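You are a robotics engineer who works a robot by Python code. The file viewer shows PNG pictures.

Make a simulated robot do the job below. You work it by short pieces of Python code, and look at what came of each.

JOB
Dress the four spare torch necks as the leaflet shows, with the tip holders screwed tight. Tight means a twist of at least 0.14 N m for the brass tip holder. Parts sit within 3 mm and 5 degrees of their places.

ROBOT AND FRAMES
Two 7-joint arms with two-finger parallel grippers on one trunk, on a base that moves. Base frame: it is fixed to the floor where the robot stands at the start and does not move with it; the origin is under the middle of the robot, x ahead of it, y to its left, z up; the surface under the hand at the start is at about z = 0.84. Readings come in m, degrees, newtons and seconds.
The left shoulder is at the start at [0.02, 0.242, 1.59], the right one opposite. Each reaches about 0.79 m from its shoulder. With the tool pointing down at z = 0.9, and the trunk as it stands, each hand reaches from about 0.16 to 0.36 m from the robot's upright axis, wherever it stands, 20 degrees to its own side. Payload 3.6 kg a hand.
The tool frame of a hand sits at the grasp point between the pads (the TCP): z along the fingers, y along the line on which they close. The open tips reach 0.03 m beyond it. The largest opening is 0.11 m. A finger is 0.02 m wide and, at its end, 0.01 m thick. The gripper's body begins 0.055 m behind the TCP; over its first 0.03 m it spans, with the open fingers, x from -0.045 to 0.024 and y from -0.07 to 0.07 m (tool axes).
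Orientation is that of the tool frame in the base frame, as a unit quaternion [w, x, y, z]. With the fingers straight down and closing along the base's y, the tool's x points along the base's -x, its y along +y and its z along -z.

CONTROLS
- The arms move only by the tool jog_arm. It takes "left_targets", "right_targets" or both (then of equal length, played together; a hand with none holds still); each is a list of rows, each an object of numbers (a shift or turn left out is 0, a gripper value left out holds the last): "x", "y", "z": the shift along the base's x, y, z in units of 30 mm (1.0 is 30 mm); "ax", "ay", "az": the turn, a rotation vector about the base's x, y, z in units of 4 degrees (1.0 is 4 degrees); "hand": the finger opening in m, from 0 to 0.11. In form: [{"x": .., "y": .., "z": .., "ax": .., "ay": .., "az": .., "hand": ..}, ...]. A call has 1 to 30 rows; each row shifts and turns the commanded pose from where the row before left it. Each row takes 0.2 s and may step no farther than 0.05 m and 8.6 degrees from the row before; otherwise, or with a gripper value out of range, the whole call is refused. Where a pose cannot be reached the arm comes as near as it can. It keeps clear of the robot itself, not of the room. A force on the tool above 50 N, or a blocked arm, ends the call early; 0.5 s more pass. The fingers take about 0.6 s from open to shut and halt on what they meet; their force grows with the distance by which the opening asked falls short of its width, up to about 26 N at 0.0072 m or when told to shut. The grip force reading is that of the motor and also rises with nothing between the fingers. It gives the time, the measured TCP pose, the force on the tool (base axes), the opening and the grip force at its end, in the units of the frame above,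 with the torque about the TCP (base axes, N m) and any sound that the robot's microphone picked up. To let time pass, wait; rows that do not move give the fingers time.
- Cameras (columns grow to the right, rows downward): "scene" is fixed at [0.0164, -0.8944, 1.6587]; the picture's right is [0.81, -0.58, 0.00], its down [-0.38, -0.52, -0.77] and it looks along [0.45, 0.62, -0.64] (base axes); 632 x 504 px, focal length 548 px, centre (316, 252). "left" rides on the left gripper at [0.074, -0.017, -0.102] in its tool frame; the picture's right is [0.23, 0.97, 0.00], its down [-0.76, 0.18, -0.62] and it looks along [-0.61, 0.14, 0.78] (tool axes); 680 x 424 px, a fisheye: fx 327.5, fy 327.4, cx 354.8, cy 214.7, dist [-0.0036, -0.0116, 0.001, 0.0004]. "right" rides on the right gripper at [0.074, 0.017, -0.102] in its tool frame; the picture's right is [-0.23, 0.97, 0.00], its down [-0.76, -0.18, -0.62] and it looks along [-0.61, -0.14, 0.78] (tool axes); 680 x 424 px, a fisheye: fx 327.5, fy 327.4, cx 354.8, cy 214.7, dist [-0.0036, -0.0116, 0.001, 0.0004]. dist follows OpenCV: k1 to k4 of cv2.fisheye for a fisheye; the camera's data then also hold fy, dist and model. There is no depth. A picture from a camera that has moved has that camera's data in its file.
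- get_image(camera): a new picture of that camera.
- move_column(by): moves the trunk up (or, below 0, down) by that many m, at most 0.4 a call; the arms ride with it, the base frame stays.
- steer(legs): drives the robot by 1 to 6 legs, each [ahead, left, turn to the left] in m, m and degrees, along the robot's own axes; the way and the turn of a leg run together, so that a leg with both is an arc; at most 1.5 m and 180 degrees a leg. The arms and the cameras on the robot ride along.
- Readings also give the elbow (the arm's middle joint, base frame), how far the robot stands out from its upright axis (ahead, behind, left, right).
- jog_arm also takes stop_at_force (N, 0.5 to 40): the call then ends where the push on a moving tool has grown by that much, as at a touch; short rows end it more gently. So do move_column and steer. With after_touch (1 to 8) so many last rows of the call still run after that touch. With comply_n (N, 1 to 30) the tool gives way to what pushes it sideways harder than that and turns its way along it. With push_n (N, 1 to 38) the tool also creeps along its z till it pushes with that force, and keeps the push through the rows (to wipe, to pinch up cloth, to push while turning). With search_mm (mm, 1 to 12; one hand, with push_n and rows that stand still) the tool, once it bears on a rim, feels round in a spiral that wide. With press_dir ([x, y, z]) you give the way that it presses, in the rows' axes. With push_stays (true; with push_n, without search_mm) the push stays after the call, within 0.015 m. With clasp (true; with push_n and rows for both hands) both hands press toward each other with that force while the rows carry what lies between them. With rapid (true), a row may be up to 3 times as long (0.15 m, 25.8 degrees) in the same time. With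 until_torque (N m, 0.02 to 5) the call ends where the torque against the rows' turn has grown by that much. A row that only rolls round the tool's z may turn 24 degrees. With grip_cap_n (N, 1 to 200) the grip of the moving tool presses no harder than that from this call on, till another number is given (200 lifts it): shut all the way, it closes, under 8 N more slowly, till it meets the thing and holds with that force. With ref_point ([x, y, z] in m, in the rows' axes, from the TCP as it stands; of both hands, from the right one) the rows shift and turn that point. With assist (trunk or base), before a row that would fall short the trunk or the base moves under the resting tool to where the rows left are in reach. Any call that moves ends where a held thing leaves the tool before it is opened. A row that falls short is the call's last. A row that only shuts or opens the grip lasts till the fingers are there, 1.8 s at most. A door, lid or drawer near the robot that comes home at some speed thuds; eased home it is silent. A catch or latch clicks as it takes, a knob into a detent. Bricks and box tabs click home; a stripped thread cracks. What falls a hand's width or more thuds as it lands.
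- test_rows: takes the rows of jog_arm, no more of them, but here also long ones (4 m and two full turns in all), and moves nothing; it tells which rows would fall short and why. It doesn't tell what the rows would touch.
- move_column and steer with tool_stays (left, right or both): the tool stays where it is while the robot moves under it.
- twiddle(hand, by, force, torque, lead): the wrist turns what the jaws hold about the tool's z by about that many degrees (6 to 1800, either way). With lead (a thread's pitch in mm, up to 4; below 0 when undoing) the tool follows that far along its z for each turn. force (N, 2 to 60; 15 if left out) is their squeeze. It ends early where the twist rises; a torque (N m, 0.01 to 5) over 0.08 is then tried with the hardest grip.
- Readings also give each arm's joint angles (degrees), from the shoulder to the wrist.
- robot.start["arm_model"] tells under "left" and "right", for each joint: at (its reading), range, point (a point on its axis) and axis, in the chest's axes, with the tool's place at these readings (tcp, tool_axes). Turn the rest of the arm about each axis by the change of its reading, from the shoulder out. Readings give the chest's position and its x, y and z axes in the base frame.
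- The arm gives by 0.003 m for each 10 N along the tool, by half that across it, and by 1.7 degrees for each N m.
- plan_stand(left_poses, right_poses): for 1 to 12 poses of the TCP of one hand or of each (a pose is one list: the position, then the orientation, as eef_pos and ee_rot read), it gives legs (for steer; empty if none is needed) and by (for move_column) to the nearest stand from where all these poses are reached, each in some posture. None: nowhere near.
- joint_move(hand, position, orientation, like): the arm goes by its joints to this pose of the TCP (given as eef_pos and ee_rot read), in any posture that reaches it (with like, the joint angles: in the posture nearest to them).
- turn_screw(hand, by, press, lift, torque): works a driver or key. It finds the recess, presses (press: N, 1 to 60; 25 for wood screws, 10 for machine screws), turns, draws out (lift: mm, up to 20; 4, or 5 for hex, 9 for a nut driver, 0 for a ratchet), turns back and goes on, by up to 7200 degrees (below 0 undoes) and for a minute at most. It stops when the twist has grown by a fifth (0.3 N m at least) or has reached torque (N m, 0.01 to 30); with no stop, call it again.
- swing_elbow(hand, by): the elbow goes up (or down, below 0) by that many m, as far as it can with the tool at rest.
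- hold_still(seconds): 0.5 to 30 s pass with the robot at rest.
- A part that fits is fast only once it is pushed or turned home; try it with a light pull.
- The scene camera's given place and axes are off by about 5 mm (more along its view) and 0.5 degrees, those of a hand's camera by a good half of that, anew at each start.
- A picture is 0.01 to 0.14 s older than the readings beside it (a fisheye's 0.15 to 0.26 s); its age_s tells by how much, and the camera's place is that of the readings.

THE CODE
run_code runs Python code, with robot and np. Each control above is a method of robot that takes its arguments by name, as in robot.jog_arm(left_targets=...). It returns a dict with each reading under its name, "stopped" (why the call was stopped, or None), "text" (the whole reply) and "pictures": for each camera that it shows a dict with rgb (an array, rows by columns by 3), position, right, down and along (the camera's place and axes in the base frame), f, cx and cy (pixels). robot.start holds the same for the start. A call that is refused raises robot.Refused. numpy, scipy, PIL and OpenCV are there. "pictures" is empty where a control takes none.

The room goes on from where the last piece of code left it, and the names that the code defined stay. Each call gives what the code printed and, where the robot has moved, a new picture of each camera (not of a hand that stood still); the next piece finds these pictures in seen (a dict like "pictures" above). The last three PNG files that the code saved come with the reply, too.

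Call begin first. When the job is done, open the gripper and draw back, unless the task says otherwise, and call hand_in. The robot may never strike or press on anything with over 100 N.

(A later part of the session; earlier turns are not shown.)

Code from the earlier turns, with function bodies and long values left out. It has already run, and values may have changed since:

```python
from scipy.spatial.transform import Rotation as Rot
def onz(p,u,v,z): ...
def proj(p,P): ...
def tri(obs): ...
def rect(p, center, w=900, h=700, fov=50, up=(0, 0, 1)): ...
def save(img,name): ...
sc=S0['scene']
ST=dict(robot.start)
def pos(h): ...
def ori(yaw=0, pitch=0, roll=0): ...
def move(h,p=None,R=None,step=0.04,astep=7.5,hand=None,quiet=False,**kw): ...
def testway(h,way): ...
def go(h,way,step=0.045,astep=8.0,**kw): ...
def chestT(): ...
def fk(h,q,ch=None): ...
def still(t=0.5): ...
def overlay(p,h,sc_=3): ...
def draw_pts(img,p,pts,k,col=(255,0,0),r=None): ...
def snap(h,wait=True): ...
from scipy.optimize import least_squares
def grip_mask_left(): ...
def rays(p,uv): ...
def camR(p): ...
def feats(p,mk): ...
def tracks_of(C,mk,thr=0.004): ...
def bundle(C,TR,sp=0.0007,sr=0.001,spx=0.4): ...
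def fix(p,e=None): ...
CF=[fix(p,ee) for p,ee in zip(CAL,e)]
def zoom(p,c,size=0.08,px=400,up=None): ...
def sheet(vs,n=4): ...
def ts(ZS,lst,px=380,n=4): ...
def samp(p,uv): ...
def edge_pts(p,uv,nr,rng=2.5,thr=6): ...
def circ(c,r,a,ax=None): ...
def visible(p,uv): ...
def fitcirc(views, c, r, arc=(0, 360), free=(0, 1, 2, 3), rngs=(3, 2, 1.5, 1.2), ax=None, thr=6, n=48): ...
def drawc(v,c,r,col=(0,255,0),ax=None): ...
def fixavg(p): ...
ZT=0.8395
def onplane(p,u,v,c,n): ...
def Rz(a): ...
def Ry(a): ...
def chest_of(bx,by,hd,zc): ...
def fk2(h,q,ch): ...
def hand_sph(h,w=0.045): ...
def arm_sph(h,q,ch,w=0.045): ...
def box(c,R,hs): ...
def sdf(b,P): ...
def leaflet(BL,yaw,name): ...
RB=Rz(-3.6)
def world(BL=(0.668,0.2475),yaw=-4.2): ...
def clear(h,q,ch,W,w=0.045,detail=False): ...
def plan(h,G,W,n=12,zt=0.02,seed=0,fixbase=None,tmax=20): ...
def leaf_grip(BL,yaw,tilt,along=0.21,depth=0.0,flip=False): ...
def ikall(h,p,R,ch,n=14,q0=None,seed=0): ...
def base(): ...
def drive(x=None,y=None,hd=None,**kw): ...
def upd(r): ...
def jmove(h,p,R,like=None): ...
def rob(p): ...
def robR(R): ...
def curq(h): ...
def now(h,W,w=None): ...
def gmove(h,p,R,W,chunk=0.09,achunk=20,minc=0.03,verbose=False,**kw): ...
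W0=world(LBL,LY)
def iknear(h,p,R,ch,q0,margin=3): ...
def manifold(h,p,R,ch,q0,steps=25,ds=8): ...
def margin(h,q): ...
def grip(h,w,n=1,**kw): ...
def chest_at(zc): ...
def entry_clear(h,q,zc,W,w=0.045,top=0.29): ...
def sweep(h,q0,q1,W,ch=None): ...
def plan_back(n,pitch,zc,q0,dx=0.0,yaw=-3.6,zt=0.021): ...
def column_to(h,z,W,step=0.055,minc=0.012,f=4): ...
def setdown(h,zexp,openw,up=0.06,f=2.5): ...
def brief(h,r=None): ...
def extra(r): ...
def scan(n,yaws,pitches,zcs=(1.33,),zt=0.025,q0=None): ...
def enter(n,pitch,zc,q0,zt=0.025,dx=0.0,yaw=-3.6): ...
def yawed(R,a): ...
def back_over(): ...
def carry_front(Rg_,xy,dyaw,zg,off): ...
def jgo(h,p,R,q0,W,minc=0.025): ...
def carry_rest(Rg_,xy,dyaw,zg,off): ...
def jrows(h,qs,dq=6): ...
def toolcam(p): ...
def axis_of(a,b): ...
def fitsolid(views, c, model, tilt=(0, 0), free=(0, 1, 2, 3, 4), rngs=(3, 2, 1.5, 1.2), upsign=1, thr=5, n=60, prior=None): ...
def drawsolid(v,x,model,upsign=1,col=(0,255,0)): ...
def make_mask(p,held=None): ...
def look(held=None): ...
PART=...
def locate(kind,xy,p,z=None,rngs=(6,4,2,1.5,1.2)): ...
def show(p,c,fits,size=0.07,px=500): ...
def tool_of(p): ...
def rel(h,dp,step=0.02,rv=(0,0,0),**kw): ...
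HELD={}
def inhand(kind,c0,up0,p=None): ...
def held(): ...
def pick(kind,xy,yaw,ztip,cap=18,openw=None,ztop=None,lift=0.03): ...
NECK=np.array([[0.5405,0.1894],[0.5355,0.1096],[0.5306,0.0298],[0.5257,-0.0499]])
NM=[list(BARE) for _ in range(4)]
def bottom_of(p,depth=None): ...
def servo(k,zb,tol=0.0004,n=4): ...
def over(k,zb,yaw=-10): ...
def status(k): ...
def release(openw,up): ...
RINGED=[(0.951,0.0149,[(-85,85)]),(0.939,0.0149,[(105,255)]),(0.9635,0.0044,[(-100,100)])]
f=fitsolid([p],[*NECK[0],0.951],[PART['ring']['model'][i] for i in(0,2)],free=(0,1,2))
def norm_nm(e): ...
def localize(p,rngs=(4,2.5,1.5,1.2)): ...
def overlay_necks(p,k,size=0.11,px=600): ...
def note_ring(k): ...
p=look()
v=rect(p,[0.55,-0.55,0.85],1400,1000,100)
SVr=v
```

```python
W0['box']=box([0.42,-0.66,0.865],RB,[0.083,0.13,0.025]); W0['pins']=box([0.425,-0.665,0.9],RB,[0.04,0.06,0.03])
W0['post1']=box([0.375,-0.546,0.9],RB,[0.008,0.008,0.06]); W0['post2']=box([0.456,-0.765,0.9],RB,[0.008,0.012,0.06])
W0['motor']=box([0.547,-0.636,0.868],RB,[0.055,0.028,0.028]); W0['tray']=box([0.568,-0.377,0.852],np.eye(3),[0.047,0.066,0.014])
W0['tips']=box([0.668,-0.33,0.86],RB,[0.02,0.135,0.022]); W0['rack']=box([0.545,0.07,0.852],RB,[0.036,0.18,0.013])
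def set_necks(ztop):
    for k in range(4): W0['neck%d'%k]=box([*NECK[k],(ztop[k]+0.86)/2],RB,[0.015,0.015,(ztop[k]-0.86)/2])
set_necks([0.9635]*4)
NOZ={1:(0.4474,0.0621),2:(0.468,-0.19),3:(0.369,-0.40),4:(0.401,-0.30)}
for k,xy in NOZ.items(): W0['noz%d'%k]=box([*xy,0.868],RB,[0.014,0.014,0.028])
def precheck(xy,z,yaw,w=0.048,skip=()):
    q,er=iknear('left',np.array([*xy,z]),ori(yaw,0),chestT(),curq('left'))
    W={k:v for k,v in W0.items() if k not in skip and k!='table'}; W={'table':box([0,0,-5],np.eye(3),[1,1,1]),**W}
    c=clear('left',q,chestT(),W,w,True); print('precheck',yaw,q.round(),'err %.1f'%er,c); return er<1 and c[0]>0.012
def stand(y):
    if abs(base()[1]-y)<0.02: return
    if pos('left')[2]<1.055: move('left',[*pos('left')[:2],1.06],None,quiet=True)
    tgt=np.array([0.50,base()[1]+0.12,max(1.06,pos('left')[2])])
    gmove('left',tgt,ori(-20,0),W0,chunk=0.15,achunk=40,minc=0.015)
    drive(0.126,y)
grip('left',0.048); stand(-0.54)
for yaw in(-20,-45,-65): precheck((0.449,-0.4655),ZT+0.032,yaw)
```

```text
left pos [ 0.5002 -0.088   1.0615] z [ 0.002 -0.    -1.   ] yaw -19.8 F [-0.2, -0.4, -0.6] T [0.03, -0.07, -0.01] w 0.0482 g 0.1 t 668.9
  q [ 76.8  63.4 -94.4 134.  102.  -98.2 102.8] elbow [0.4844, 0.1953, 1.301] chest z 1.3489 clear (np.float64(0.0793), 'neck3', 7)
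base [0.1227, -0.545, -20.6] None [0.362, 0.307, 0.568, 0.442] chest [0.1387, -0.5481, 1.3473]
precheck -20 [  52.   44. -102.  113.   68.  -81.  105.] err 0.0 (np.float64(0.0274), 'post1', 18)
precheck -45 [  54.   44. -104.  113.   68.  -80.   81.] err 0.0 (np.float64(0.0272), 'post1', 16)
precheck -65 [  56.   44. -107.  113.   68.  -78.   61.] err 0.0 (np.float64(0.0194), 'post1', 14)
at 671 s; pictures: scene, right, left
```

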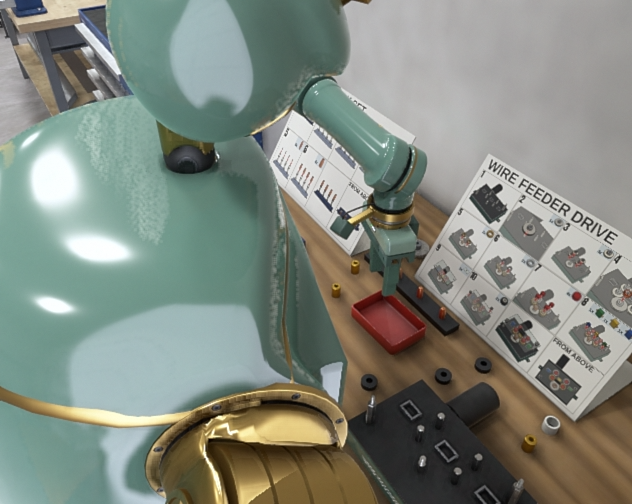

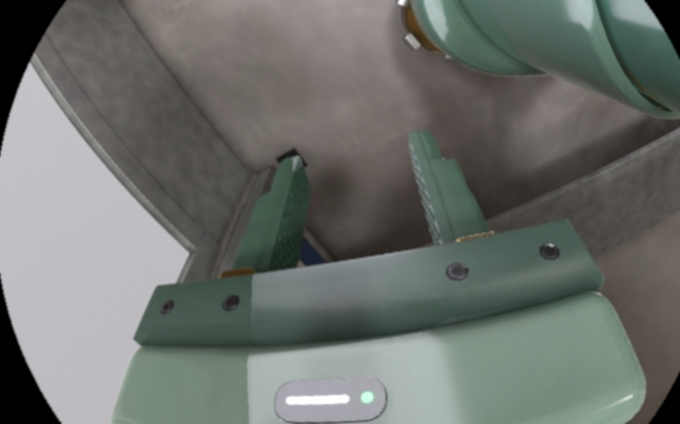

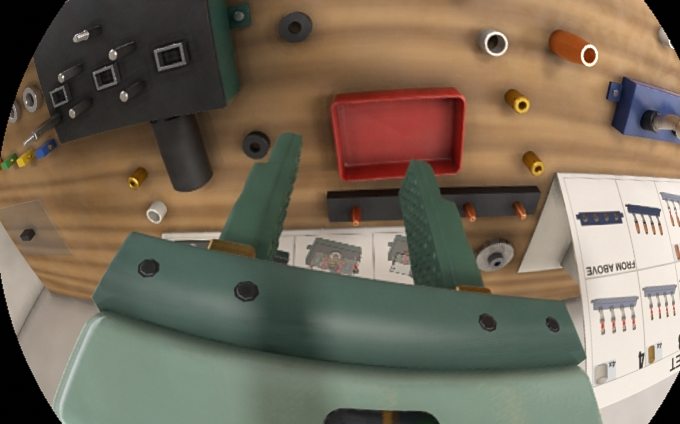

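```python
def fetch(kind,xy,yaw,ztip,zsafe=1.02,**kw):
    K=PART[kind]
    if not precheck(xy,ztip+0.03,yaw,2*K['r']+0.018,kw.pop('skip',())): return False
    if pos('left')[2]<zsafe-0.005: move('left',[*pos('left')[:2],zsafe],None,quiet=True)
    if not gmove('left',[*xy,max(zsafe,pos('left')[2]-0.04)],ori(yaw,0),W0,chunk=0.15,achunk=40,minc=0.012): return False
    move('left',[*xy,max(0.97,kw.get('ztop',0) or 0)+0.0],ori(yaw,0),quiet=True)
    return pick(kind,xy,yaw,ztip,**kw)
ok=fetch('ring',(0.449,-0.4655),-35,ZT+0.0025); print(ok)
if ok:
    stand(-0.21); ok=over(1,0.9635+0.008); p,e=servo(1,0.9635+0.005); save(overlay_necks(p,1,0.2,700),'b.png')
```

```text
precheck -35 [  54.   44. -103.  114.   68.  -80.   90.] err 0.0 (np.float64(0.0265), 'post1', 18)
left pos [ 0.4498 -0.4628  1.0208] z [-0.003 -0.001 -1.   ] yaw -35.0 F [0.0, -0.2, 1.0] T [-0.01, 0.01, 0.03] w 0.0482 g 0.0 t 672.4
  q [ 70.7  51.4 -98.3 135.3  92.7 -99.  102.6] elbow [0.5078, -0.1825, 1.2621] chest z 1.3476 clear (np.float64(0.0851), 'post1', 1)
found [ 0.4501 -0.4651] (0.17, 114) off [0.2112 0.564 ]
at grasp off [0.8999 0.4375] (0.18, 115) tcp z 0.8725
left pos [ 0.4498 -0.4649  0.8723] z [-0.001  0.003 -1.   ] yaw -35.2 F [-0.1, 0.0, 0.7] T [0.02, -0.02, -0.01] w 0.0287 g 17.1 t 681.7
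in hand [-0.4162  0.4028 21.7856] tilt [-0.1  0.3] (0.2, 100)
left pos [ 0.4491 -0.465   0.9019] z [-0.001  0.003 -1.   ] yaw -35.2 F [-0.1, 1.0, -0.6] T [-0.05, 0.01, 0.01] w 0.0287 g 16.4 t 683.4
True
left pos [ 0.4974 -0.4246  1.0582] z [ 0.005  0.003 -1.   ] yaw -20.0 F [0.2, -0.5, -0.8] T [0.02, 0.01, 0.04] w 0.0287 g 17.2 t 685.8
  q [ 75.7  61.6 -93.5 133.6 101.9 -99.4 104.5] elbow [0.4885, -0.1406, 1.2948] chest z 1.3476 clear (np.float64(0.1654), 'post1', 1)
base [0.1256, -0.2092, -20.1] None [0.362, 0.291, 0.565, 0.441] chest [0.1397, -0.2125, 1.3479]
left pos [0.5369 0.1094 1.0335] z [ 0.002 -0.002 -1.   ] yaw -10.0 F [0.4, 0.4, -0.3] T [-0.02, -0.04, -0.01] w 0.0287 g 16.9 t 691.4
  q [ 67.1  94.4 -91.5 123.5  98.5 -78.9  64.5] elbow [0.3516, 0.2992, 1.342] chest z 1.3483 clear (np.float64(0.0527), 'neck1', 7)
 err mm [ 1.79  0.01 -4.36] tilt [-0.23  0.18] t [-1.5  0.1  0.2] (0.23, 226)
 err mm [-0.59  0.03 -0.2 ] tilt [-0.23  0.26] t [ 0.  -0.5  0.5] (0.22, 225)
 err mm [-0.01 -0.69  0.2 ] tilt [-0.22  0.17] t [-0.1  0.4 -0.2] (0.21, 225)
 err mm [ 0.58  0.52 -0.45] tilt [-0.27  0.28] t [-0.3 -0.6  0.7] (0.22, 226)
at 697 s; pictures: scene, right, left, a.png, b.png
```

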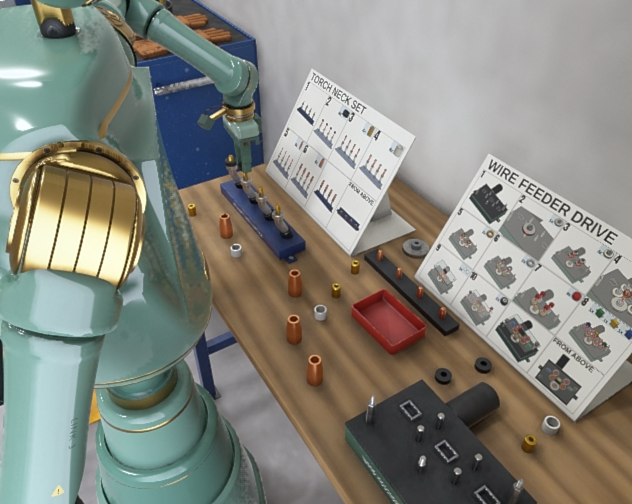

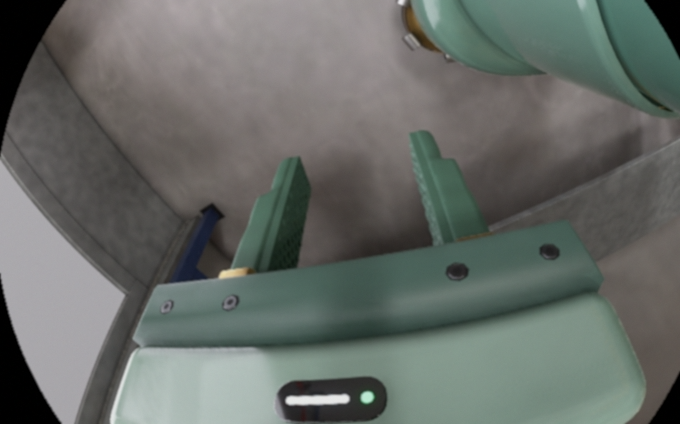

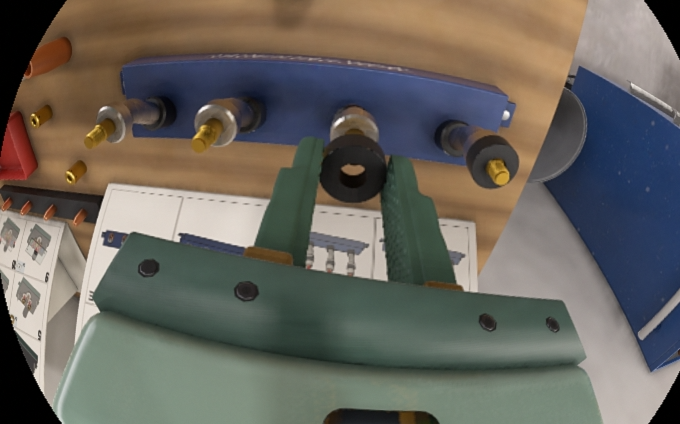

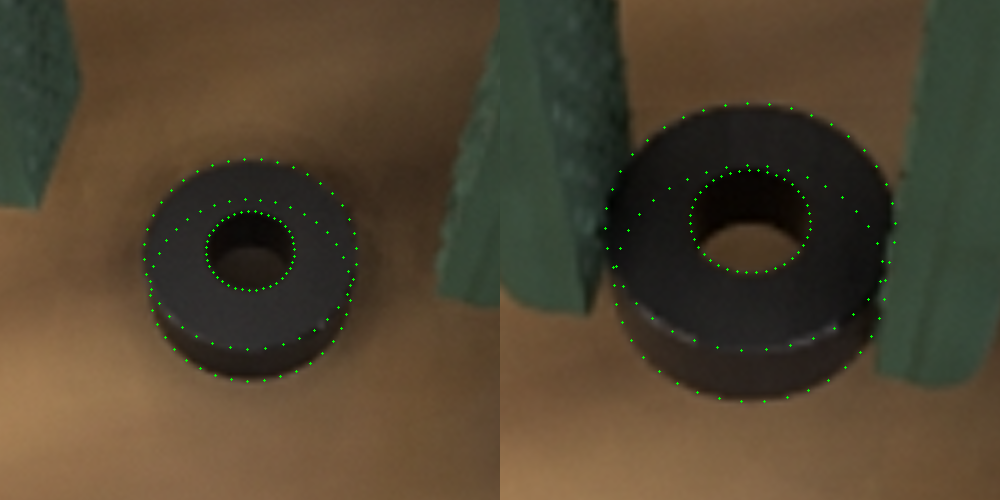

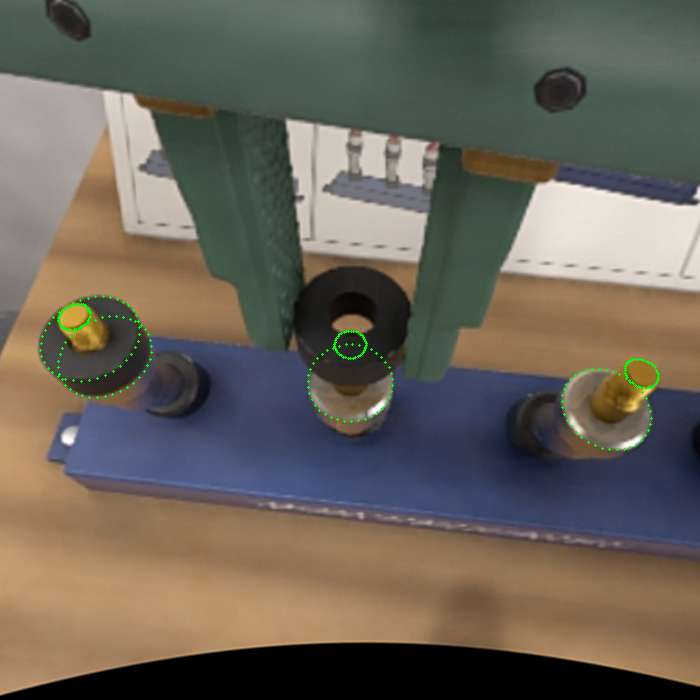

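```python
def put_ring(k):
    r=rel('left',[0,0,-0.011],step=0.002,stop_at_force=4); p,b_=status(k)
    if r['stopped']: return False
    r=rel('left',[*((NECK[k]-b_[:2])*0.5),0.939-b_[2]-0.002],step=0.002,stop_at_force=4); p,b_=status(k)
    if b_[2]>0.9415: return False
    upd(robot.jog_arm(left_targets=[{}]*6,push_n=8)); p,b_=status(k)
    release(0.044,0.045); save(note_ring(k),'c.png'); return True
ok=put_ring(1); print(ok)
```

```text
>> stopped in row 6 (left hand): touch
 bottom z 0.9609 off [-0.37 -0.36] F [-0.1, 0.6, 0.2] T [0.0, -0.04, 0.04] w 0.0287 (0.28, 226)
False
at 699 s; pictures: scene, left
```

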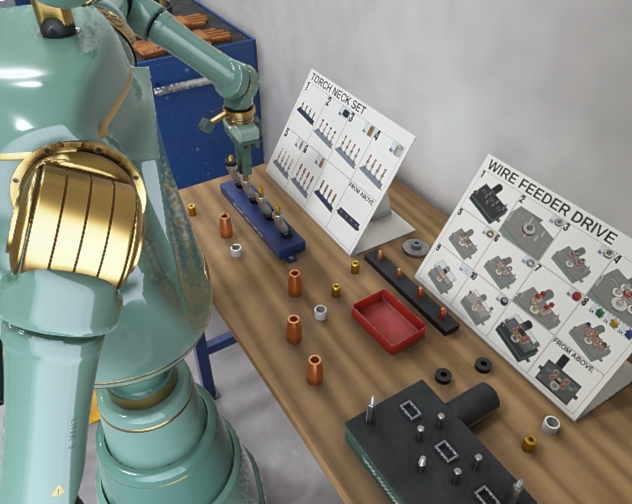

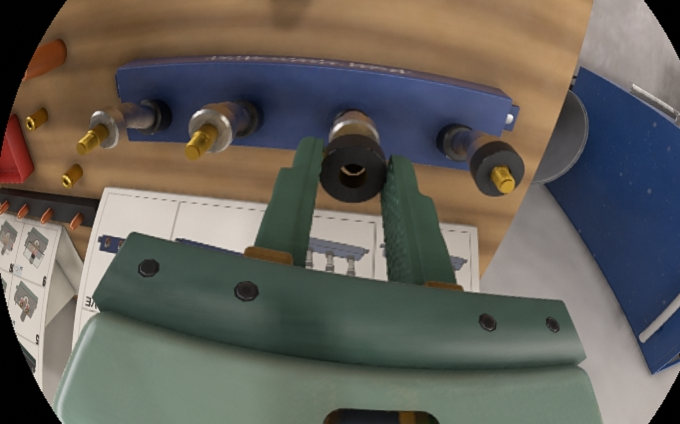

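```python
v=inhand('ring',HELD['c'],HELD['up']); p,b_=status(1); save(sheet([v,overlay_necks(p,1,0.07,500)],2),'a.png')
rel('left',[*((NECK[1]-b_[:2])*0.8),0]); 
r=rel('left',[0,0,-0.008],step=0.001,stop_at_force=5); p,b_=status(1)
```

```text
in hand [-0.4509  0.424  21.7428] tilt [0.6 0.2] (0.19, 102)
 bottom z 0.9609 off [-0.41 -0.37] F [0.3, 0.0, 0.0] T [0.0, -0.04, -0.03] w 0.0287 (0.25, 225)
 bottom z 0.9520 off [0.33 0.81] F [0.1, -0.1, -1.0] T [0.01, 0.01, -0.03] w 0.0287 (0.25, 216)
at 703 s; pictures: scene, left, a.png
```

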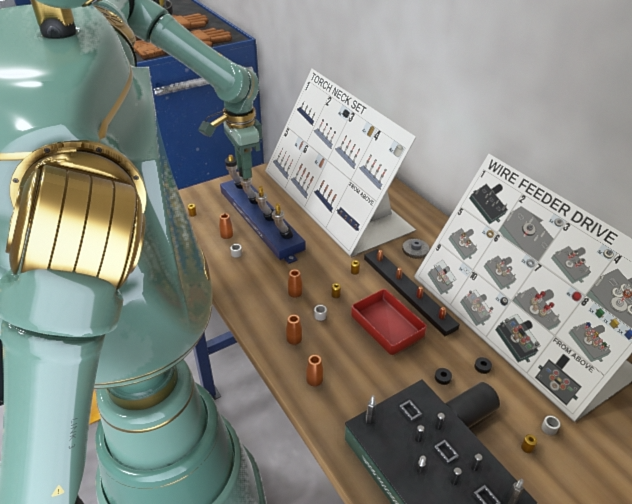

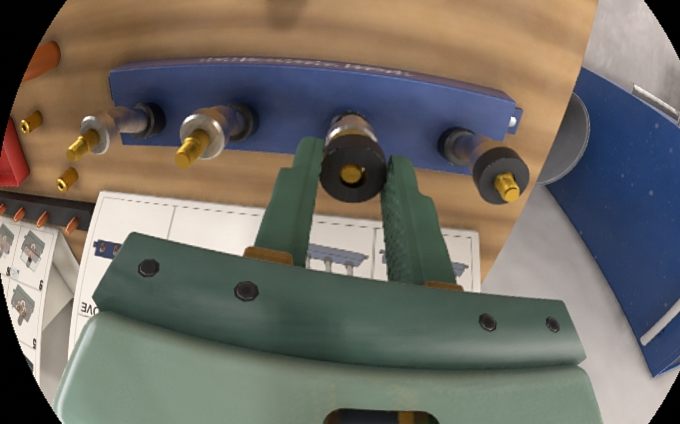

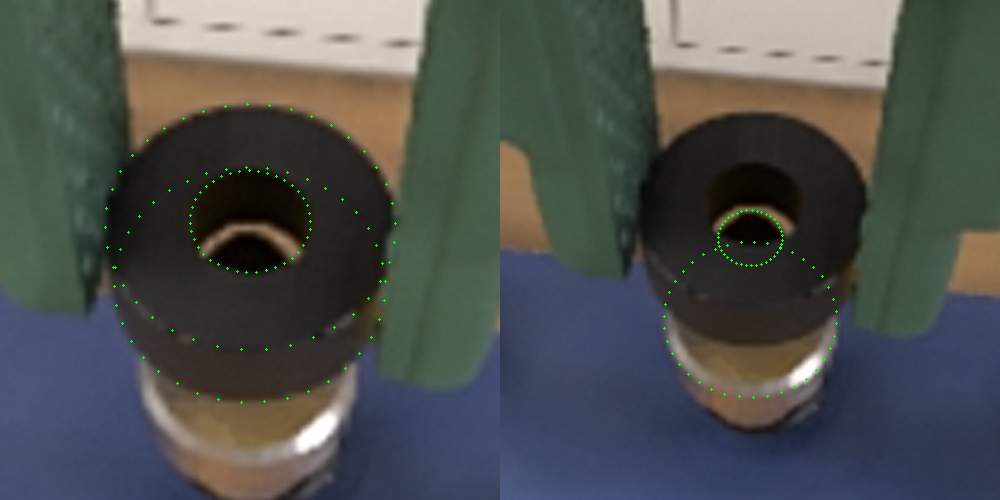

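```python
def descend(k,zgoal,f=4,tries=4,step=0.002,tol=0.002):
    p,b_=status(k)
    for i in range(tries):
        lat=(NECK[k]-b_[:2]); lat=lat*0.5 if np.linalg.norm(lat)>0.0005 else lat*0
        r=rel('left',[*lat,zgoal-b_[2]-0.0015],step=step,stop_at_force=f); zprev=b_[2]; p,b_=status(k)
        if b_[2]<zgoal+tol: return True
    return False
def put_ring(k):
    if not descend(k,0.939): return False
    upd(robot.jog_arm(left_targets=[{}]*6,push_n=8)); p,b_=status(k)
    release(0.044,0.045); save(note_ring(k),'c.png'); return True
ok=put_ring(1); print(ok)
if ok:
    grip('left',0.048); stand(-0.55)
    ok=fetch('ring',(0.5669,-0.5328),-20,ZT+0.0025); print(ok)
```

```text
bottom z 0.9520 off [0.36 0.86] F [0.0, -0.2, 0.0] T [0.01, 0.0, -0.02] w 0.0287 (0.22, 218)
  >> stopped in row 5 (left hand): touch
 bottom z 0.9483 off [0.6  0.16] F [-0.9, -0.5, -0.2] T [-0.01, 0.03, 0.0] w 0.0287 (0.29, 217)
  >> stopped in row 6 (left hand): touch
 bottom z 0.9385 off [ 0.63 -0.06] F [2.4, -0.5, 0.4] T [-0.03, -0.07, 0.0] w 0.0287 (0.37, 202)
 bottom z 0.9384 off [ 0.65 -0.11] F [1.2, 0.3, 8.4] T [-0.03, -0.05, 0.0] w 0.0287 (0.36, 202)
left pos [0.5353 0.109  1.0148] z [ 0.     0.004 -1.   ] yaw -10.0 F [0.5, 0.1, 0.3] T [-0.02, -0.01, 0.02] w 0.0437 g 0.0 t 713.7
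ring 2 top z 0.9501 off [0.58 0.09] (0.11, 53)
True
left pos [ 0.4987 -0.089   1.0591] z [-0.003  0.005 -1.   ] yaw -19.9 F [0.3, -0.6, 0.1] T [0.03, 0.04, 0.01] w 0.0476 g 0.0 t 718.2
  q [  72.2   62.   -88.7  133.5  103.7 -102.4  104.2] elbow [0.4846, 0.1972, 1.2863] chest z 1.3469 clear (np.float64(0.0787), 'neck3', 7)
base [0.1245, -0.5535, -20.1] None [0.365, 0.309, 0.566, 0.441] chest [0.1403, -0.5539, 1.3471]
precheck -20 [ 56.  32. -92.  87.  82. -81.  84.] err 0.0 (np.float64(0.0309), 'motor', 14)
left pos [ 0.566  -0.5348  1.0199] z [-0.005  0.005 -1.   ] yaw -19.8 F [0.3, -0.6, 0.6] T [0.0, 0.0, -0.02] w 0.0476 g 0.0 t 721.9
  q [  71.3   39.3  -88.4  106.6  102.4 -100.9   99.4] elbow [0.53, -0.2546, 1.2518] chest z 1.3461 clear (np.float64(0.1149), 'motor', 0)
found [ 0.5684 -0.5318] (0.17, 114) off [ 1.2134 -0.2008]
at grasp off [-1.4358 -0.1329] (0.13, 113) tcp z 0.8728
left pos [ 0.5684 -0.5332  0.8725] z [-0.007 -0.003 -1.   ] yaw -20.3 F [-0.2, -0.1, 1.2] T [-0.01, -0.03, 0.02] w 0.0291 g 15.3 t 731.9
in hand [-0.8895  0.3914 21.8619] tilt [-0.6  0.4] (0.15, 103)
left pos [ 0.5671 -0.5322  0.9027] z [-0.007 -0.003 -1.   ] yaw -20.3 F [0.7, -0.3, -0.1] T [0.03, 0.0, -0.01] w 0.0291 g 15.9 t 733.7
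True
at 734 s; pictures: scene, right, left, c.png, a.png
```

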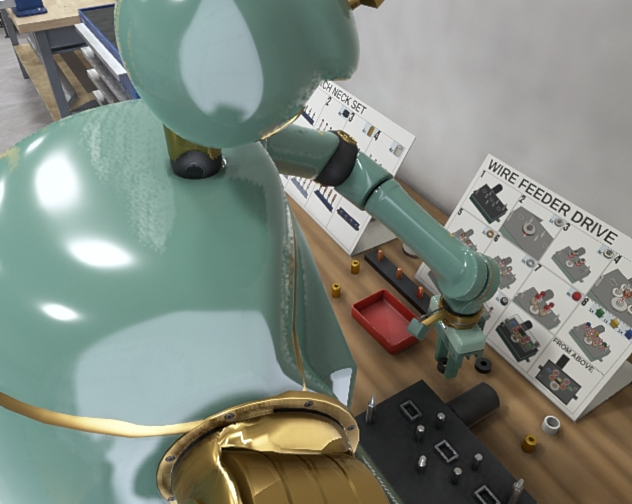

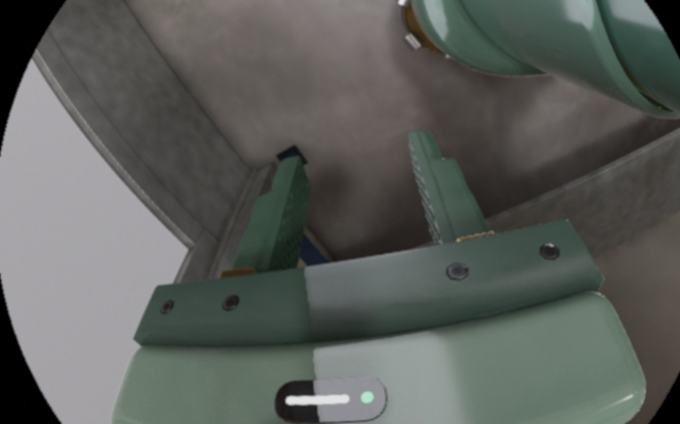

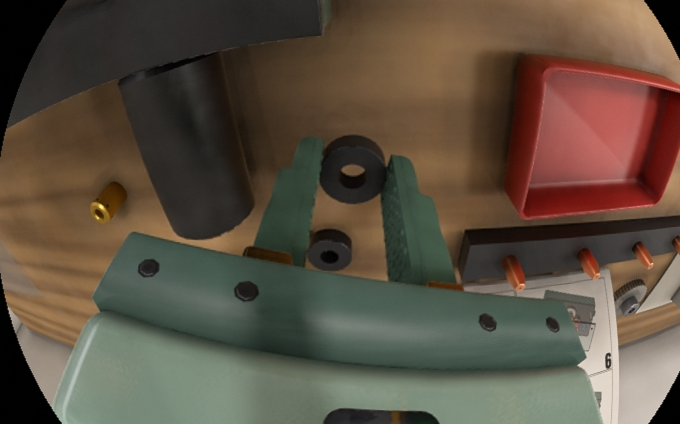

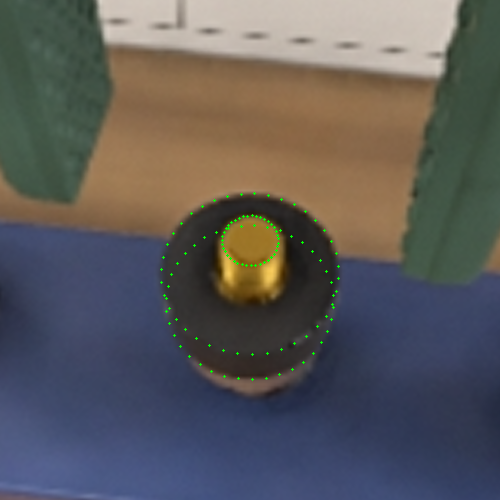

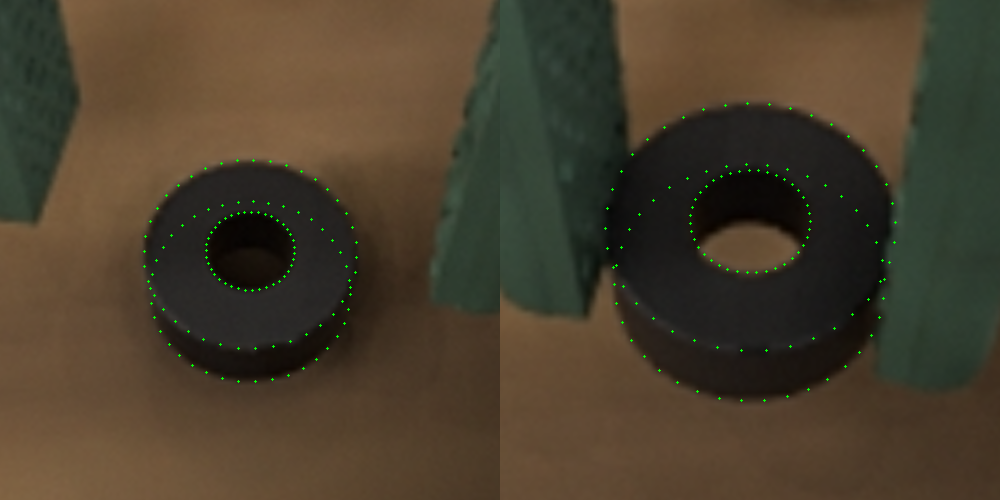

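```python
stand(-0.21); ok=over(2,0.9635+0.008)
if ok:
    p,e=servo(2,0.9635+0.005,tol=0.0005); ok=put_ring(2); print(ok)
if ok:
    grip('left',0.048); stand(-0.58)
    ok=fetch('ring',(0.6455,-0.559),-10,ZT+0.0025); print(ok)
```

```text
left pos [ 0.5003 -0.4358  1.0613] z [ 0.  0. -1.] yaw -19.8 F [0.2, -0.3, 0.2] T [0.03, 0.05, -0.01] w 0.0292 g 15.5 t 736.3
  q [  72.8   60.9  -89.1  133.3  103.7 -102.1  104.9] elbow [0.4847, -0.1447, 1.2901] chest z 1.3461 clear (np.float64(0.1618), 'post1', 1)
base [0.1277, -0.2111, -20.4] None [0.365, 0.296, 0.561, 0.442] chest [0.1408, -0.2147, 1.3468]
left pos [0.5301 0.0318 1.033 ] z [ 0.  0. -1.] yaw -10.1 F [0.1, 0.0, -0.5] T [0.01, 0.0, 0.03] w 0.0292 g 15.4 t 741.0
  q [ 64.6  83.6 -87.1 128.5  96.8 -86.4  82.8] elbow [0.4028, 0.2754, 1.317] chest z 1.3468 clear (np.float64(0.0514), 'neck2', 1)
 err mm [-1.19  1.66 -3.18] tilt [-0.16  0.64] t [ 0.2 -0.3 -0.1] (0.33, 226)
 err mm [-0.3  -0.42  0.33] tilt [0.01 0.01] t [-0.5 -0.1  0.3] (0.42, 220)
 err mm [-0.37 -0.32  0.25] tilt [0.01 0.02] t [-0.4 -0.3  0.3] (0.39, 220)
 bottom z 0.9682 off [0.39 0.32] F [-0.6, 1.0, -0.6] T [-0.01, -0.04, 0.0] w 0.0292 (0.44, 222)
 bottom z 0.9385 off [ 0.89 -0.56] F [2.4, 1.4, 0.4] T [0.01, -0.07, 0.02] w 0.0292 (0.45, 196)
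 bottom z 0.9380 off [ 1.03 -0.54] F [3.2, 1.9, 10.5] T [0.04, -0.05, 0.0] w 0.0292 (0.44, 189)
left pos [0.5274 0.0294 1.016 ] z [-0.007 -0.005 -1.   ] yaw -10.2 F [-0.2, -0.5, -0.9] T [-0.04, -0.02, 0.03] w 0.0439 g 0.2 t 755.6
ring 3 top z 0.9497 off [ 0.32 -0.36] (0.16, 54)
True
left pos [ 0.5014 -0.093   1.0581] z [-0.004  0.001 -1.   ] yaw -19.8 F [-1.0, 0.5, -1.3] T [0.02, -0.01, -0.02] w 0.0476 g 0.1 t 759.3
  q [  68.6   61.6  -84.7  132.9  103.9 -104.2  104.4] elbow [0.4776, 0.1927, 1.2743] chest z 1.3454 clear (np.float64(0.0758), 'neck3', 7)
base [0.1218, -0.5807, -20.3] None [0.367, 0.308, 0.566, 0.441] chest [0.1371, -0.5832, 1.3452]
precheck -10 [ 58.  28. -85.  67.  88. -80.  77.] err 0.0 (np.float64(0.0337), 'motor', 18)
left pos [ 0.6449 -0.558   1.0178] z [-0.002  0.    -1.   ] yaw -10.2 F [-0.5, -1.2, -0.2] T [0.01, 0.01, -0.02] w 0.0476 g 0.1 t 764.3
  q [  70.1   37.2  -82.    88.8  103.8 -101.1   92.9] elbow [0.5291, -0.2958, 1.2472] chest z 1.3472 clear (np.float64(0.0679), 'Frib12', 14)
found [ 0.6457 -0.5581] (0.2, 115) off [1.4265 0.2899]
at grasp off [-0.609   1.0276] (0.22, 115) tcp z 0.8737
left pos [ 0.6463 -0.5578  0.8745] z [-0.002  0.    -1.   ] yaw -9.6 F [0.7, 0.2, -0.9] T [0.01, -0.02, 0.02] w 0.0292 g 17.6 t 773.8
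in hand [-0.3658  0.3941 22.8518] tilt [-0.3 -0. ] (0.18, 105)
left pos [ 0.6442 -0.5585  0.9054] z [-0.002  0.    -1.   ] yaw -9.6 F [-0.1, 0.0, -0.8] T [-0.01, -0.03, 0.02] w 0.0292 g 17.3 t 775.5
True
at 775 s; pictures: scene, right, left, c.png, a.png
```

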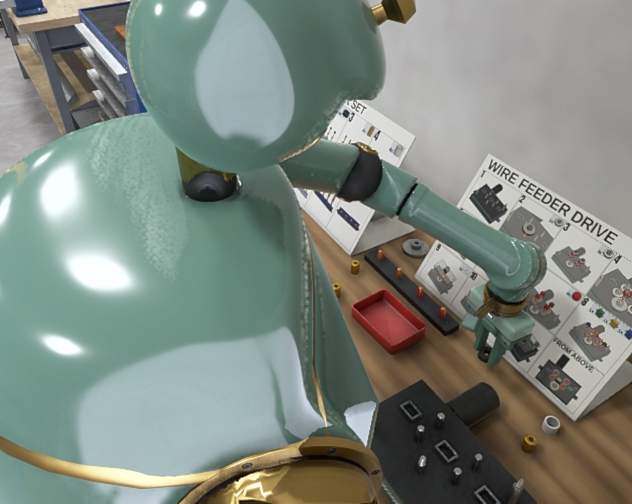

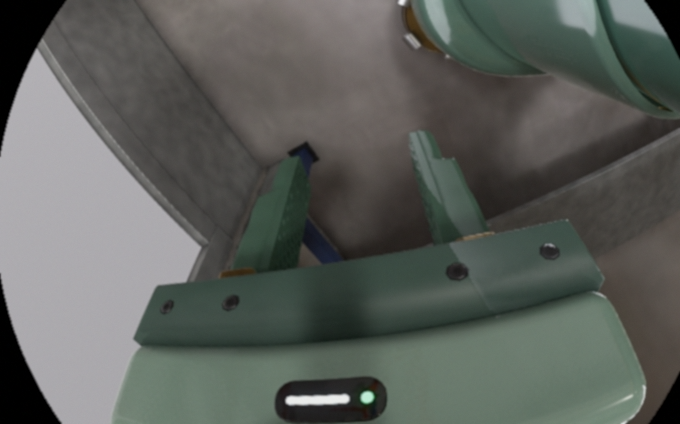

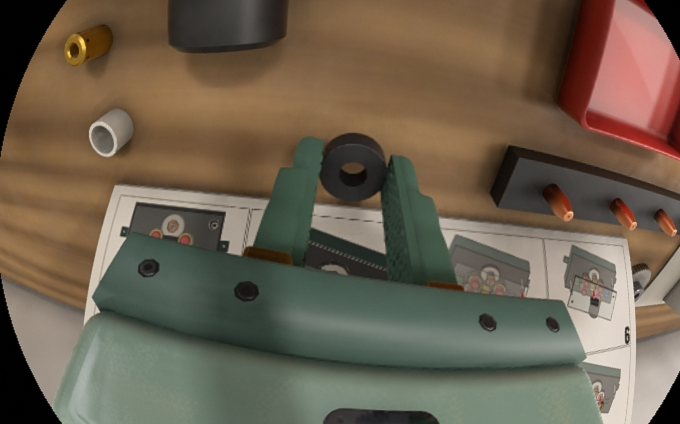

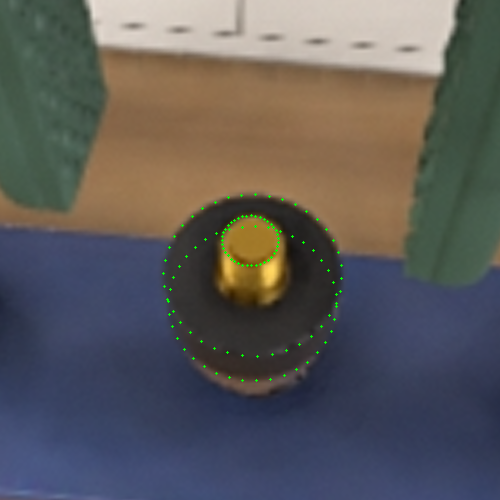

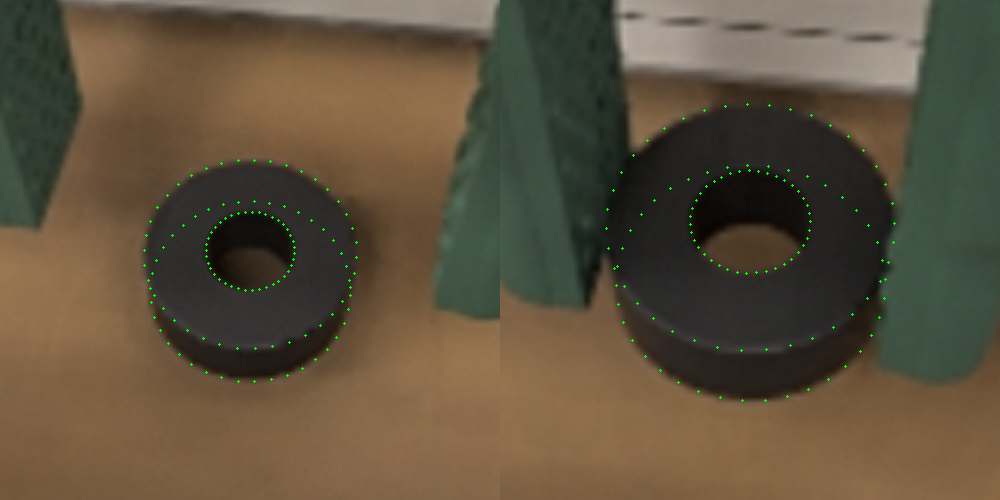

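```python
stand(-0.21); ok=over(3,0.9635+0.008)
if ok:
    p,e=servo(3,0.9635+0.005,tol=0.0005); ok=put_ring(3); print(ok)
```

```text
left pos [ 0.4988 -0.4626  1.0621] z [-0.006  0.001 -1.   ] yaw -20.4 F [-0.2, 0.2, -0.5] T [0.02, 0.03, 0.01] w 0.0292 g 17.9 t 778.8
  q [  69.    61.9  -84.3  132.9  104.9 -104.6  104.1] elbow [0.4815, -0.1751, 1.2798] chest z 1.3472 clear (np.float64(0.1508), 'post1', 1)
base [0.1291, -0.2049, -20.4] None [0.369, 0.301, 0.567, 0.441] chest [0.1418, -0.2081, 1.3464]
left pos [ 0.5249 -0.0508  1.0364] z [ 0.     0.002 -1.   ] yaw -10.2 F [-0.1, 0.6, -1.0] T [0.01, -0.02, -0.03] w 0.0292 g 17.4 t 783.1
  q [ 64.2  68.  -83.8 129.3  98.7 -97.7 102.3] elbow [0.4604, 0.2274, 1.282] chest z 1.346 clear (np.float64(0.0538), 'neck3', 1)
 err mm [-1.82 -0.5  -0.95] tilt [-0.06  0.35] t [ 0.4 -0.3 -0.1] (0.47, 220)
 err mm [0.49 0.56 0.08] tilt [-0.07  0.28] t [ 0.4  0.6 -0.7] (0.45, 208)
 err mm [-0.36 -0.35 -0.37] tilt [-0.08  0.36] t [ 0.2  0.3 -1.4] (0.42, 219)
 err mm [0.52 0.01 0.67] tilt [-0.09  0.28] t [ 0.8  0.1 -0.7] (0.49, 221)
 bottom z 0.9678 off [-0.5  -0.06] F [-0.5, -0.1, 0.1] T [0.0, 0.02, 0.02] w 0.0292 (0.45, 217)
  >> stopped in row 13 (left hand): touch
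 bottom z 0.9493 off [-0.07 -1.55] F [1.3, -0.7, 0.3] T [-0.03, -0.03, 0.02] w 0.0292 (0.38, 199)
  >> stopped in row 2 (left hand): touch
 bottom z 0.9487 off [-0.31 -1.03] F [0.0, 0.1, -0.5] T [0.04, -0.03, 0.05] w 0.0292 (0.37, 197)
  >> stopped in row 3 (left hand): touch
 bottom z 0.9471 off [ 0.48 -0.83] F [1.4, -0.2, 0.8] T [0.04, -0.06, -0.01] w 0.0292 (0.41, 199)
  >> stopped in row 5 (left hand): touch
 bottom z 0.9385 off [ 0.9  -0.81] F [1.6, -1.7, 1.0] T [-0.01, -0.02, -0.01] w 0.0292 (0.35, 158)
 bottom z 0.9384 off [ 0.51 -1.11] F [2.6, 0.0, 6.3] T [-0.03, -0.03, 0.01] w 0.0292 (0.38, 158)
left pos [ 0.5244 -0.0488  1.0148] z [ 0.002 -0.    -1.   ] yaw -9.9 F [-0.1, -0.1, -0.4] T [-0.02, 0.01, 0.03] w 0.0447 g 0.1 t 803.8
ring 4 top z 0.9495 off [ 0.46 -0.24] (0.14, 55)
True
at 804 s; pictures: scene, right, left, c.png
```

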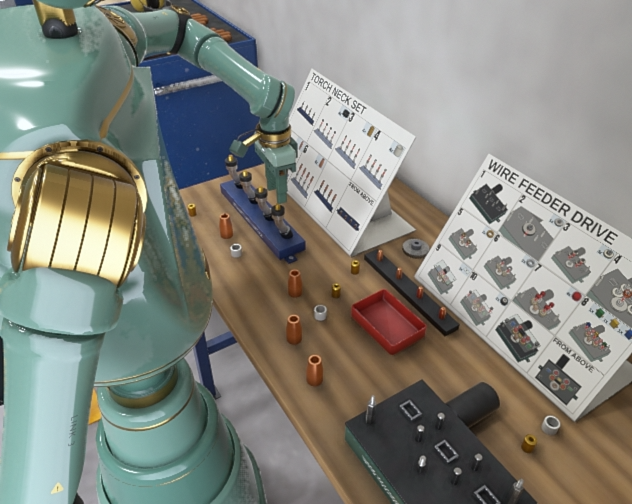

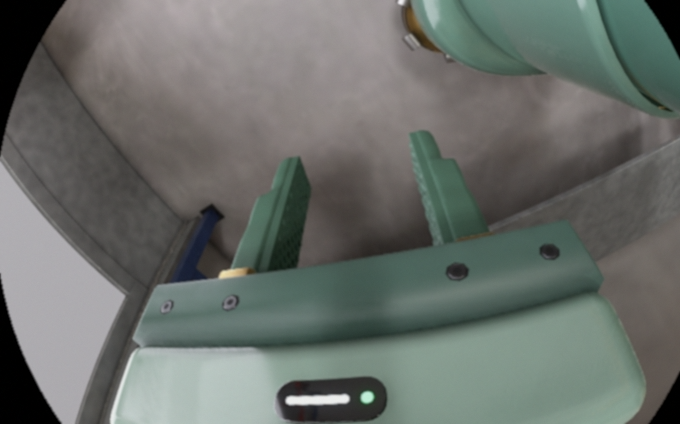

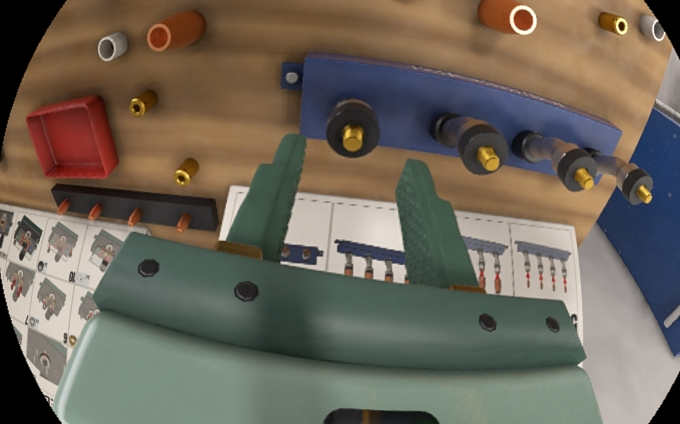

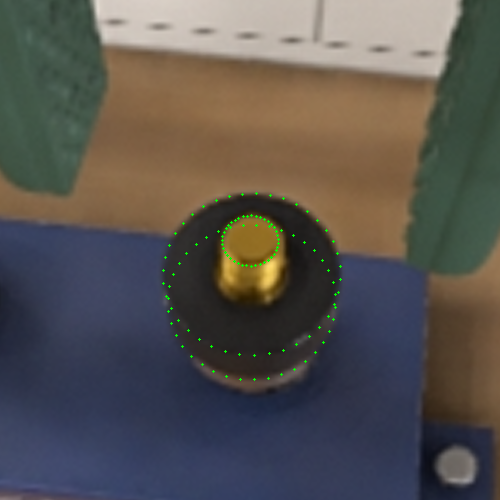

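```python
def line_data(p,A,B,rng,t=np.zeros(3),n=30):
    P=A+(B-A)*np.linspace(0.03,0.97,n)[:,None]; uv=proj(p,P-t); tg=proj(p,P+(B-A)*0.001-t)-uv
    nr=np.stack([tg[:,1],-tg[:,0]],1); nr/=np.linalg.norm(nr,axis=1)[:,None]
    E,ok,g=edge_pts(p,uv,nr,rng,8); ok&=visible(p,uv)&(uv[:,0]>4)&(uv[:,0]<675)&(uv[:,1]>4)
    a=samp(p,E+nr*2.5); b_=samp(p,E-nr*2.5); bl=lambda c:(c[:,2]>c[:,0]*1.05); wd=lambda c:(c[:,0]>c[:,2]*1.3)&(c[:,0]>70)
    ok&=(bl(a)&wd(b_))|(bl(b_)&wd(a))
    return P,E,nr,ok
def fitline(views,A,B,freez=True):
    A=np.array(A,float); B=np.array(B,float); u=(B-A)/np.linalg.norm(B-A); n_=np.cross([0,0,1],u); x=np.zeros(3); s_=np.linspace(0.03,0.97,30)[:,None]
    ends=lambda x:(A+n_*x[0]+[0,0,x[2]*freez],B+n_*x[1]+[0,0,x[2]*freez])
    for rng in(4,2.5,1.5,1.2):
        D=[(p,*line_data(p,*ends(x),rng)) for p in views]
        def res(x):
            a,b_=ends(x); P=a+(b_-a)*s_
            return np.concatenate([((proj(p,P)-E)*nr).sum(1)[ok] for p,_,E,nr,ok in D]+[[x[2]*10]])
        o=least_squares(res,x,loss='cauchy',f_scale=0.4,x_scale=0.001); x=o.x
    print(ends(x),np.median(np.abs(o.fun)).round(2),len(o.fun)); return ends(x)
V_=CF+[]
LINES=[fitline([p for p in V_ if p['position'][0]<0.56],[0.5889,0.2266,0.8645],[0.5702,-0.0938,0.8645]),
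       fitline([p for p in V_ if p['position'][1]<0.22],[0.5195,0.2304,0.8645],[0.5889,0.2266,0.8645]),
       fitline([p for p in V_ if p['position'][1]>-0.08],[0.5014,-0.0892,0.8645],[0.5702,-0.0938,0.8645]),
       fitline([p for p in V_ if p['position'][0]<0.49],[0.5195,0.2304,ZT],[0.5014,-0.0892,ZT])]
def localize(p,rngs=(4,2.5,1.5,1.2)):
    t=np.zeros(6); C=[(np.array([NECK[k][0]+dx,NECK[k][1]+dy,z]),r,arcs) for k in range(4) for z,r,arcs,dx,dy in map(norm_nm,NM[k])]
    R0=camR(p)
    def cam(t):
        Rc=Rot.from_rotvec(t[3:]).as_matrix()@R0; q=dict(p); q.update(position=p['position']+t[:3],right=Rc[:,0],down=Rc[:,1],along=Rc[:,2]); return q
    samp(p,np.zeros((1,2)))
    for rng in rngs:
        data=[]; q=cam(t)
        for c,r,arcs in C:
            a0=np.arctan2(c[1]-p['position'][1],c[0]-p['position'][0]); a=a0+np.radians(np.concatenate([np.arange(lo,hi+0.1,7.5) for lo,hi in arcs]))
            P=circ(c,r,a); uv=proj(q,P); tg=proj(q,circ(c,r,a+0.01))-uv; nr=np.stack([tg[:,1],-tg[:,0]],1); nr/=np.linalg.norm(nr,axis=1)[:,None]
            E,ok,g=edge_pts(q,uv,nr,rng,4); ok&=visible(q,uv)&(uv[:,0]>4)&(uv[:,0]<675)&(uv[:,1]>4)
            if ok.sum()>2: data.append((P[ok],E[ok],nr[ok]))
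        for i,(A,B) in enumerate(LINES):
            if (i==1 and p['position'][1]>0.225) or (i==2 and p['position'][1]<-0.09) or (i==3 and p['position'][0]>0.5): continue
            P,E,nr,ok=line_data(q,A,B,rng,n=60 if i in(0,3) else 24)
            if ok.sum()>2: data.append((P[ok],E[ok],nr[ok]))
        P,E,nr=[np.vstack([d[i] for d in data]) for i in range(3)]
        def res(t):
            r_=((proj(cam(t),P)-E)*nr).sum(1); r_=np.sign(r_)*0.4*np.sqrt(np.log1p((r_/0.4)**2))
            return np.concatenate([r_,t[:3]/0.0007*0.6,t[3:]/0.001*0.6])
        o=least_squares(res,t,x_scale=0.001); t=o.x
    q=cam(t); q['t']=t[:3]; q['rt']=np.degrees(t[3:]); q['fit']=(round(float(np.median(np.abs(o.fun[:-6]))),2),len(o.fun)); return q
NM=[[RINGED[2]] for _ in range(4)]
RV=[]; grip('left',0.09)
for P_,R_ in [([0.53,-0.02,1.03],ori(-10,0)),([0.53,0.07,1.03],ori(-10,0)),([0.54,0.16,1.03],ori(-10,0)),([0.50,0.07,1.03],ori(-10,25)),([0.55,0.15,1.04],ori(-70,0)),([0.57,0.07,1.05],ori(-10,-5))]:
    move('left',P_,R_,quiet=True); p=localize(look()); RV.append(p); print(p['t']*1000,p['rt'].round(2),p['fit'])
RING=[]
for k in range(4):
    a=fitcirc(RV,[*NECK[k],0.9505],0.0149,arc=(-85,85)); b_=fitcirc(RV,[*NECK[k],0.9395],0.0149,arc=(105,255)); c_=fitcirc(RV,[*NECK[k],0.9635],0.0044,arc=(-100,100),rngs=(1.5,1.2))
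    print(k,(a[0][:2]-NECK[k])*1000,a[0][2:],a[1],(b_[0][:2]-NECK[k])*1000,b_[0][2:],b_[1],'stud',(c_[0][:2]-NECK[k])*1000,c_[0][2:]); RING.append((a[0],b_[0]))
```

```text
(array([0.5892, 0.2266, 0.8677]), array([ 0.5695, -0.0938,  0.8677])) 0.16 263
(array([0.5195, 0.2307, 0.8668]), array([0.5889, 0.2261, 0.8668])) 0.12 95
(array([ 0.5014, -0.0885,  0.8667]), array([ 0.5703, -0.0926,  0.8667])) 0.17 84
(array([0.5199, 0.2304, 0.8428]), array([ 0.4999, -0.0891,  0.8428])) 0.09 96
[ 1.0444  0.4483 -0.7078] [-0.09 -0.    0.01] (0.16, 181)
[-0.1044  0.2026  0.4152] [-0.01 -0.03  0.02] (0.19, 151)
[-0.3765 -0.3608  0.2505] [ 0.02  0.01 -0.  ] (0.17, 165)
[ 0.7411 -0.0413 -0.4365] [-0.06 -0.05 -0.03] (0.17, 204)
[-1.1161 -0.2379 -0.3805] [-0.06  0.01  0.03] (0.11, 152)
[ 0.2416  0.7025 -0.1884] [-0.01 -0.   -0.01] (0.13, 191)
0 [-0.2887  0.2702] [0.9522 0.0149] 0.10627010598175252 [-0.164   0.2433] [0.941  0.0148] 0.17977376897936015 stud [-0.127  -0.1876] [0.9636 0.0045]
1 [-0.0614  0.3411] [0.952  0.0149] 0.13496397834344823 [0.0484 0.2007] [0.941  0.0149] 0.15728878521309042 stud [-0.1007 -0.0761] [0.9632 0.0047]
2 [-0.1257 -0.0557] [0.9522 0.0147] 0.18723138478757992 [-0.161  -0.0377] [0.9413 0.015 ] 0.16052693466695417 stud [-0.075   0.0453] [0.9627 0.0049]
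3 [-0.156   0.1259] [0.9522 0.0146] 0.12235090708353169 [-0.2965  0.3208] [0.941  0.0147] 0.11387925434132859 stud [-0.1478  0.1977] [0.9634 0.0046]
at 817 s; pictures: scene, left
```

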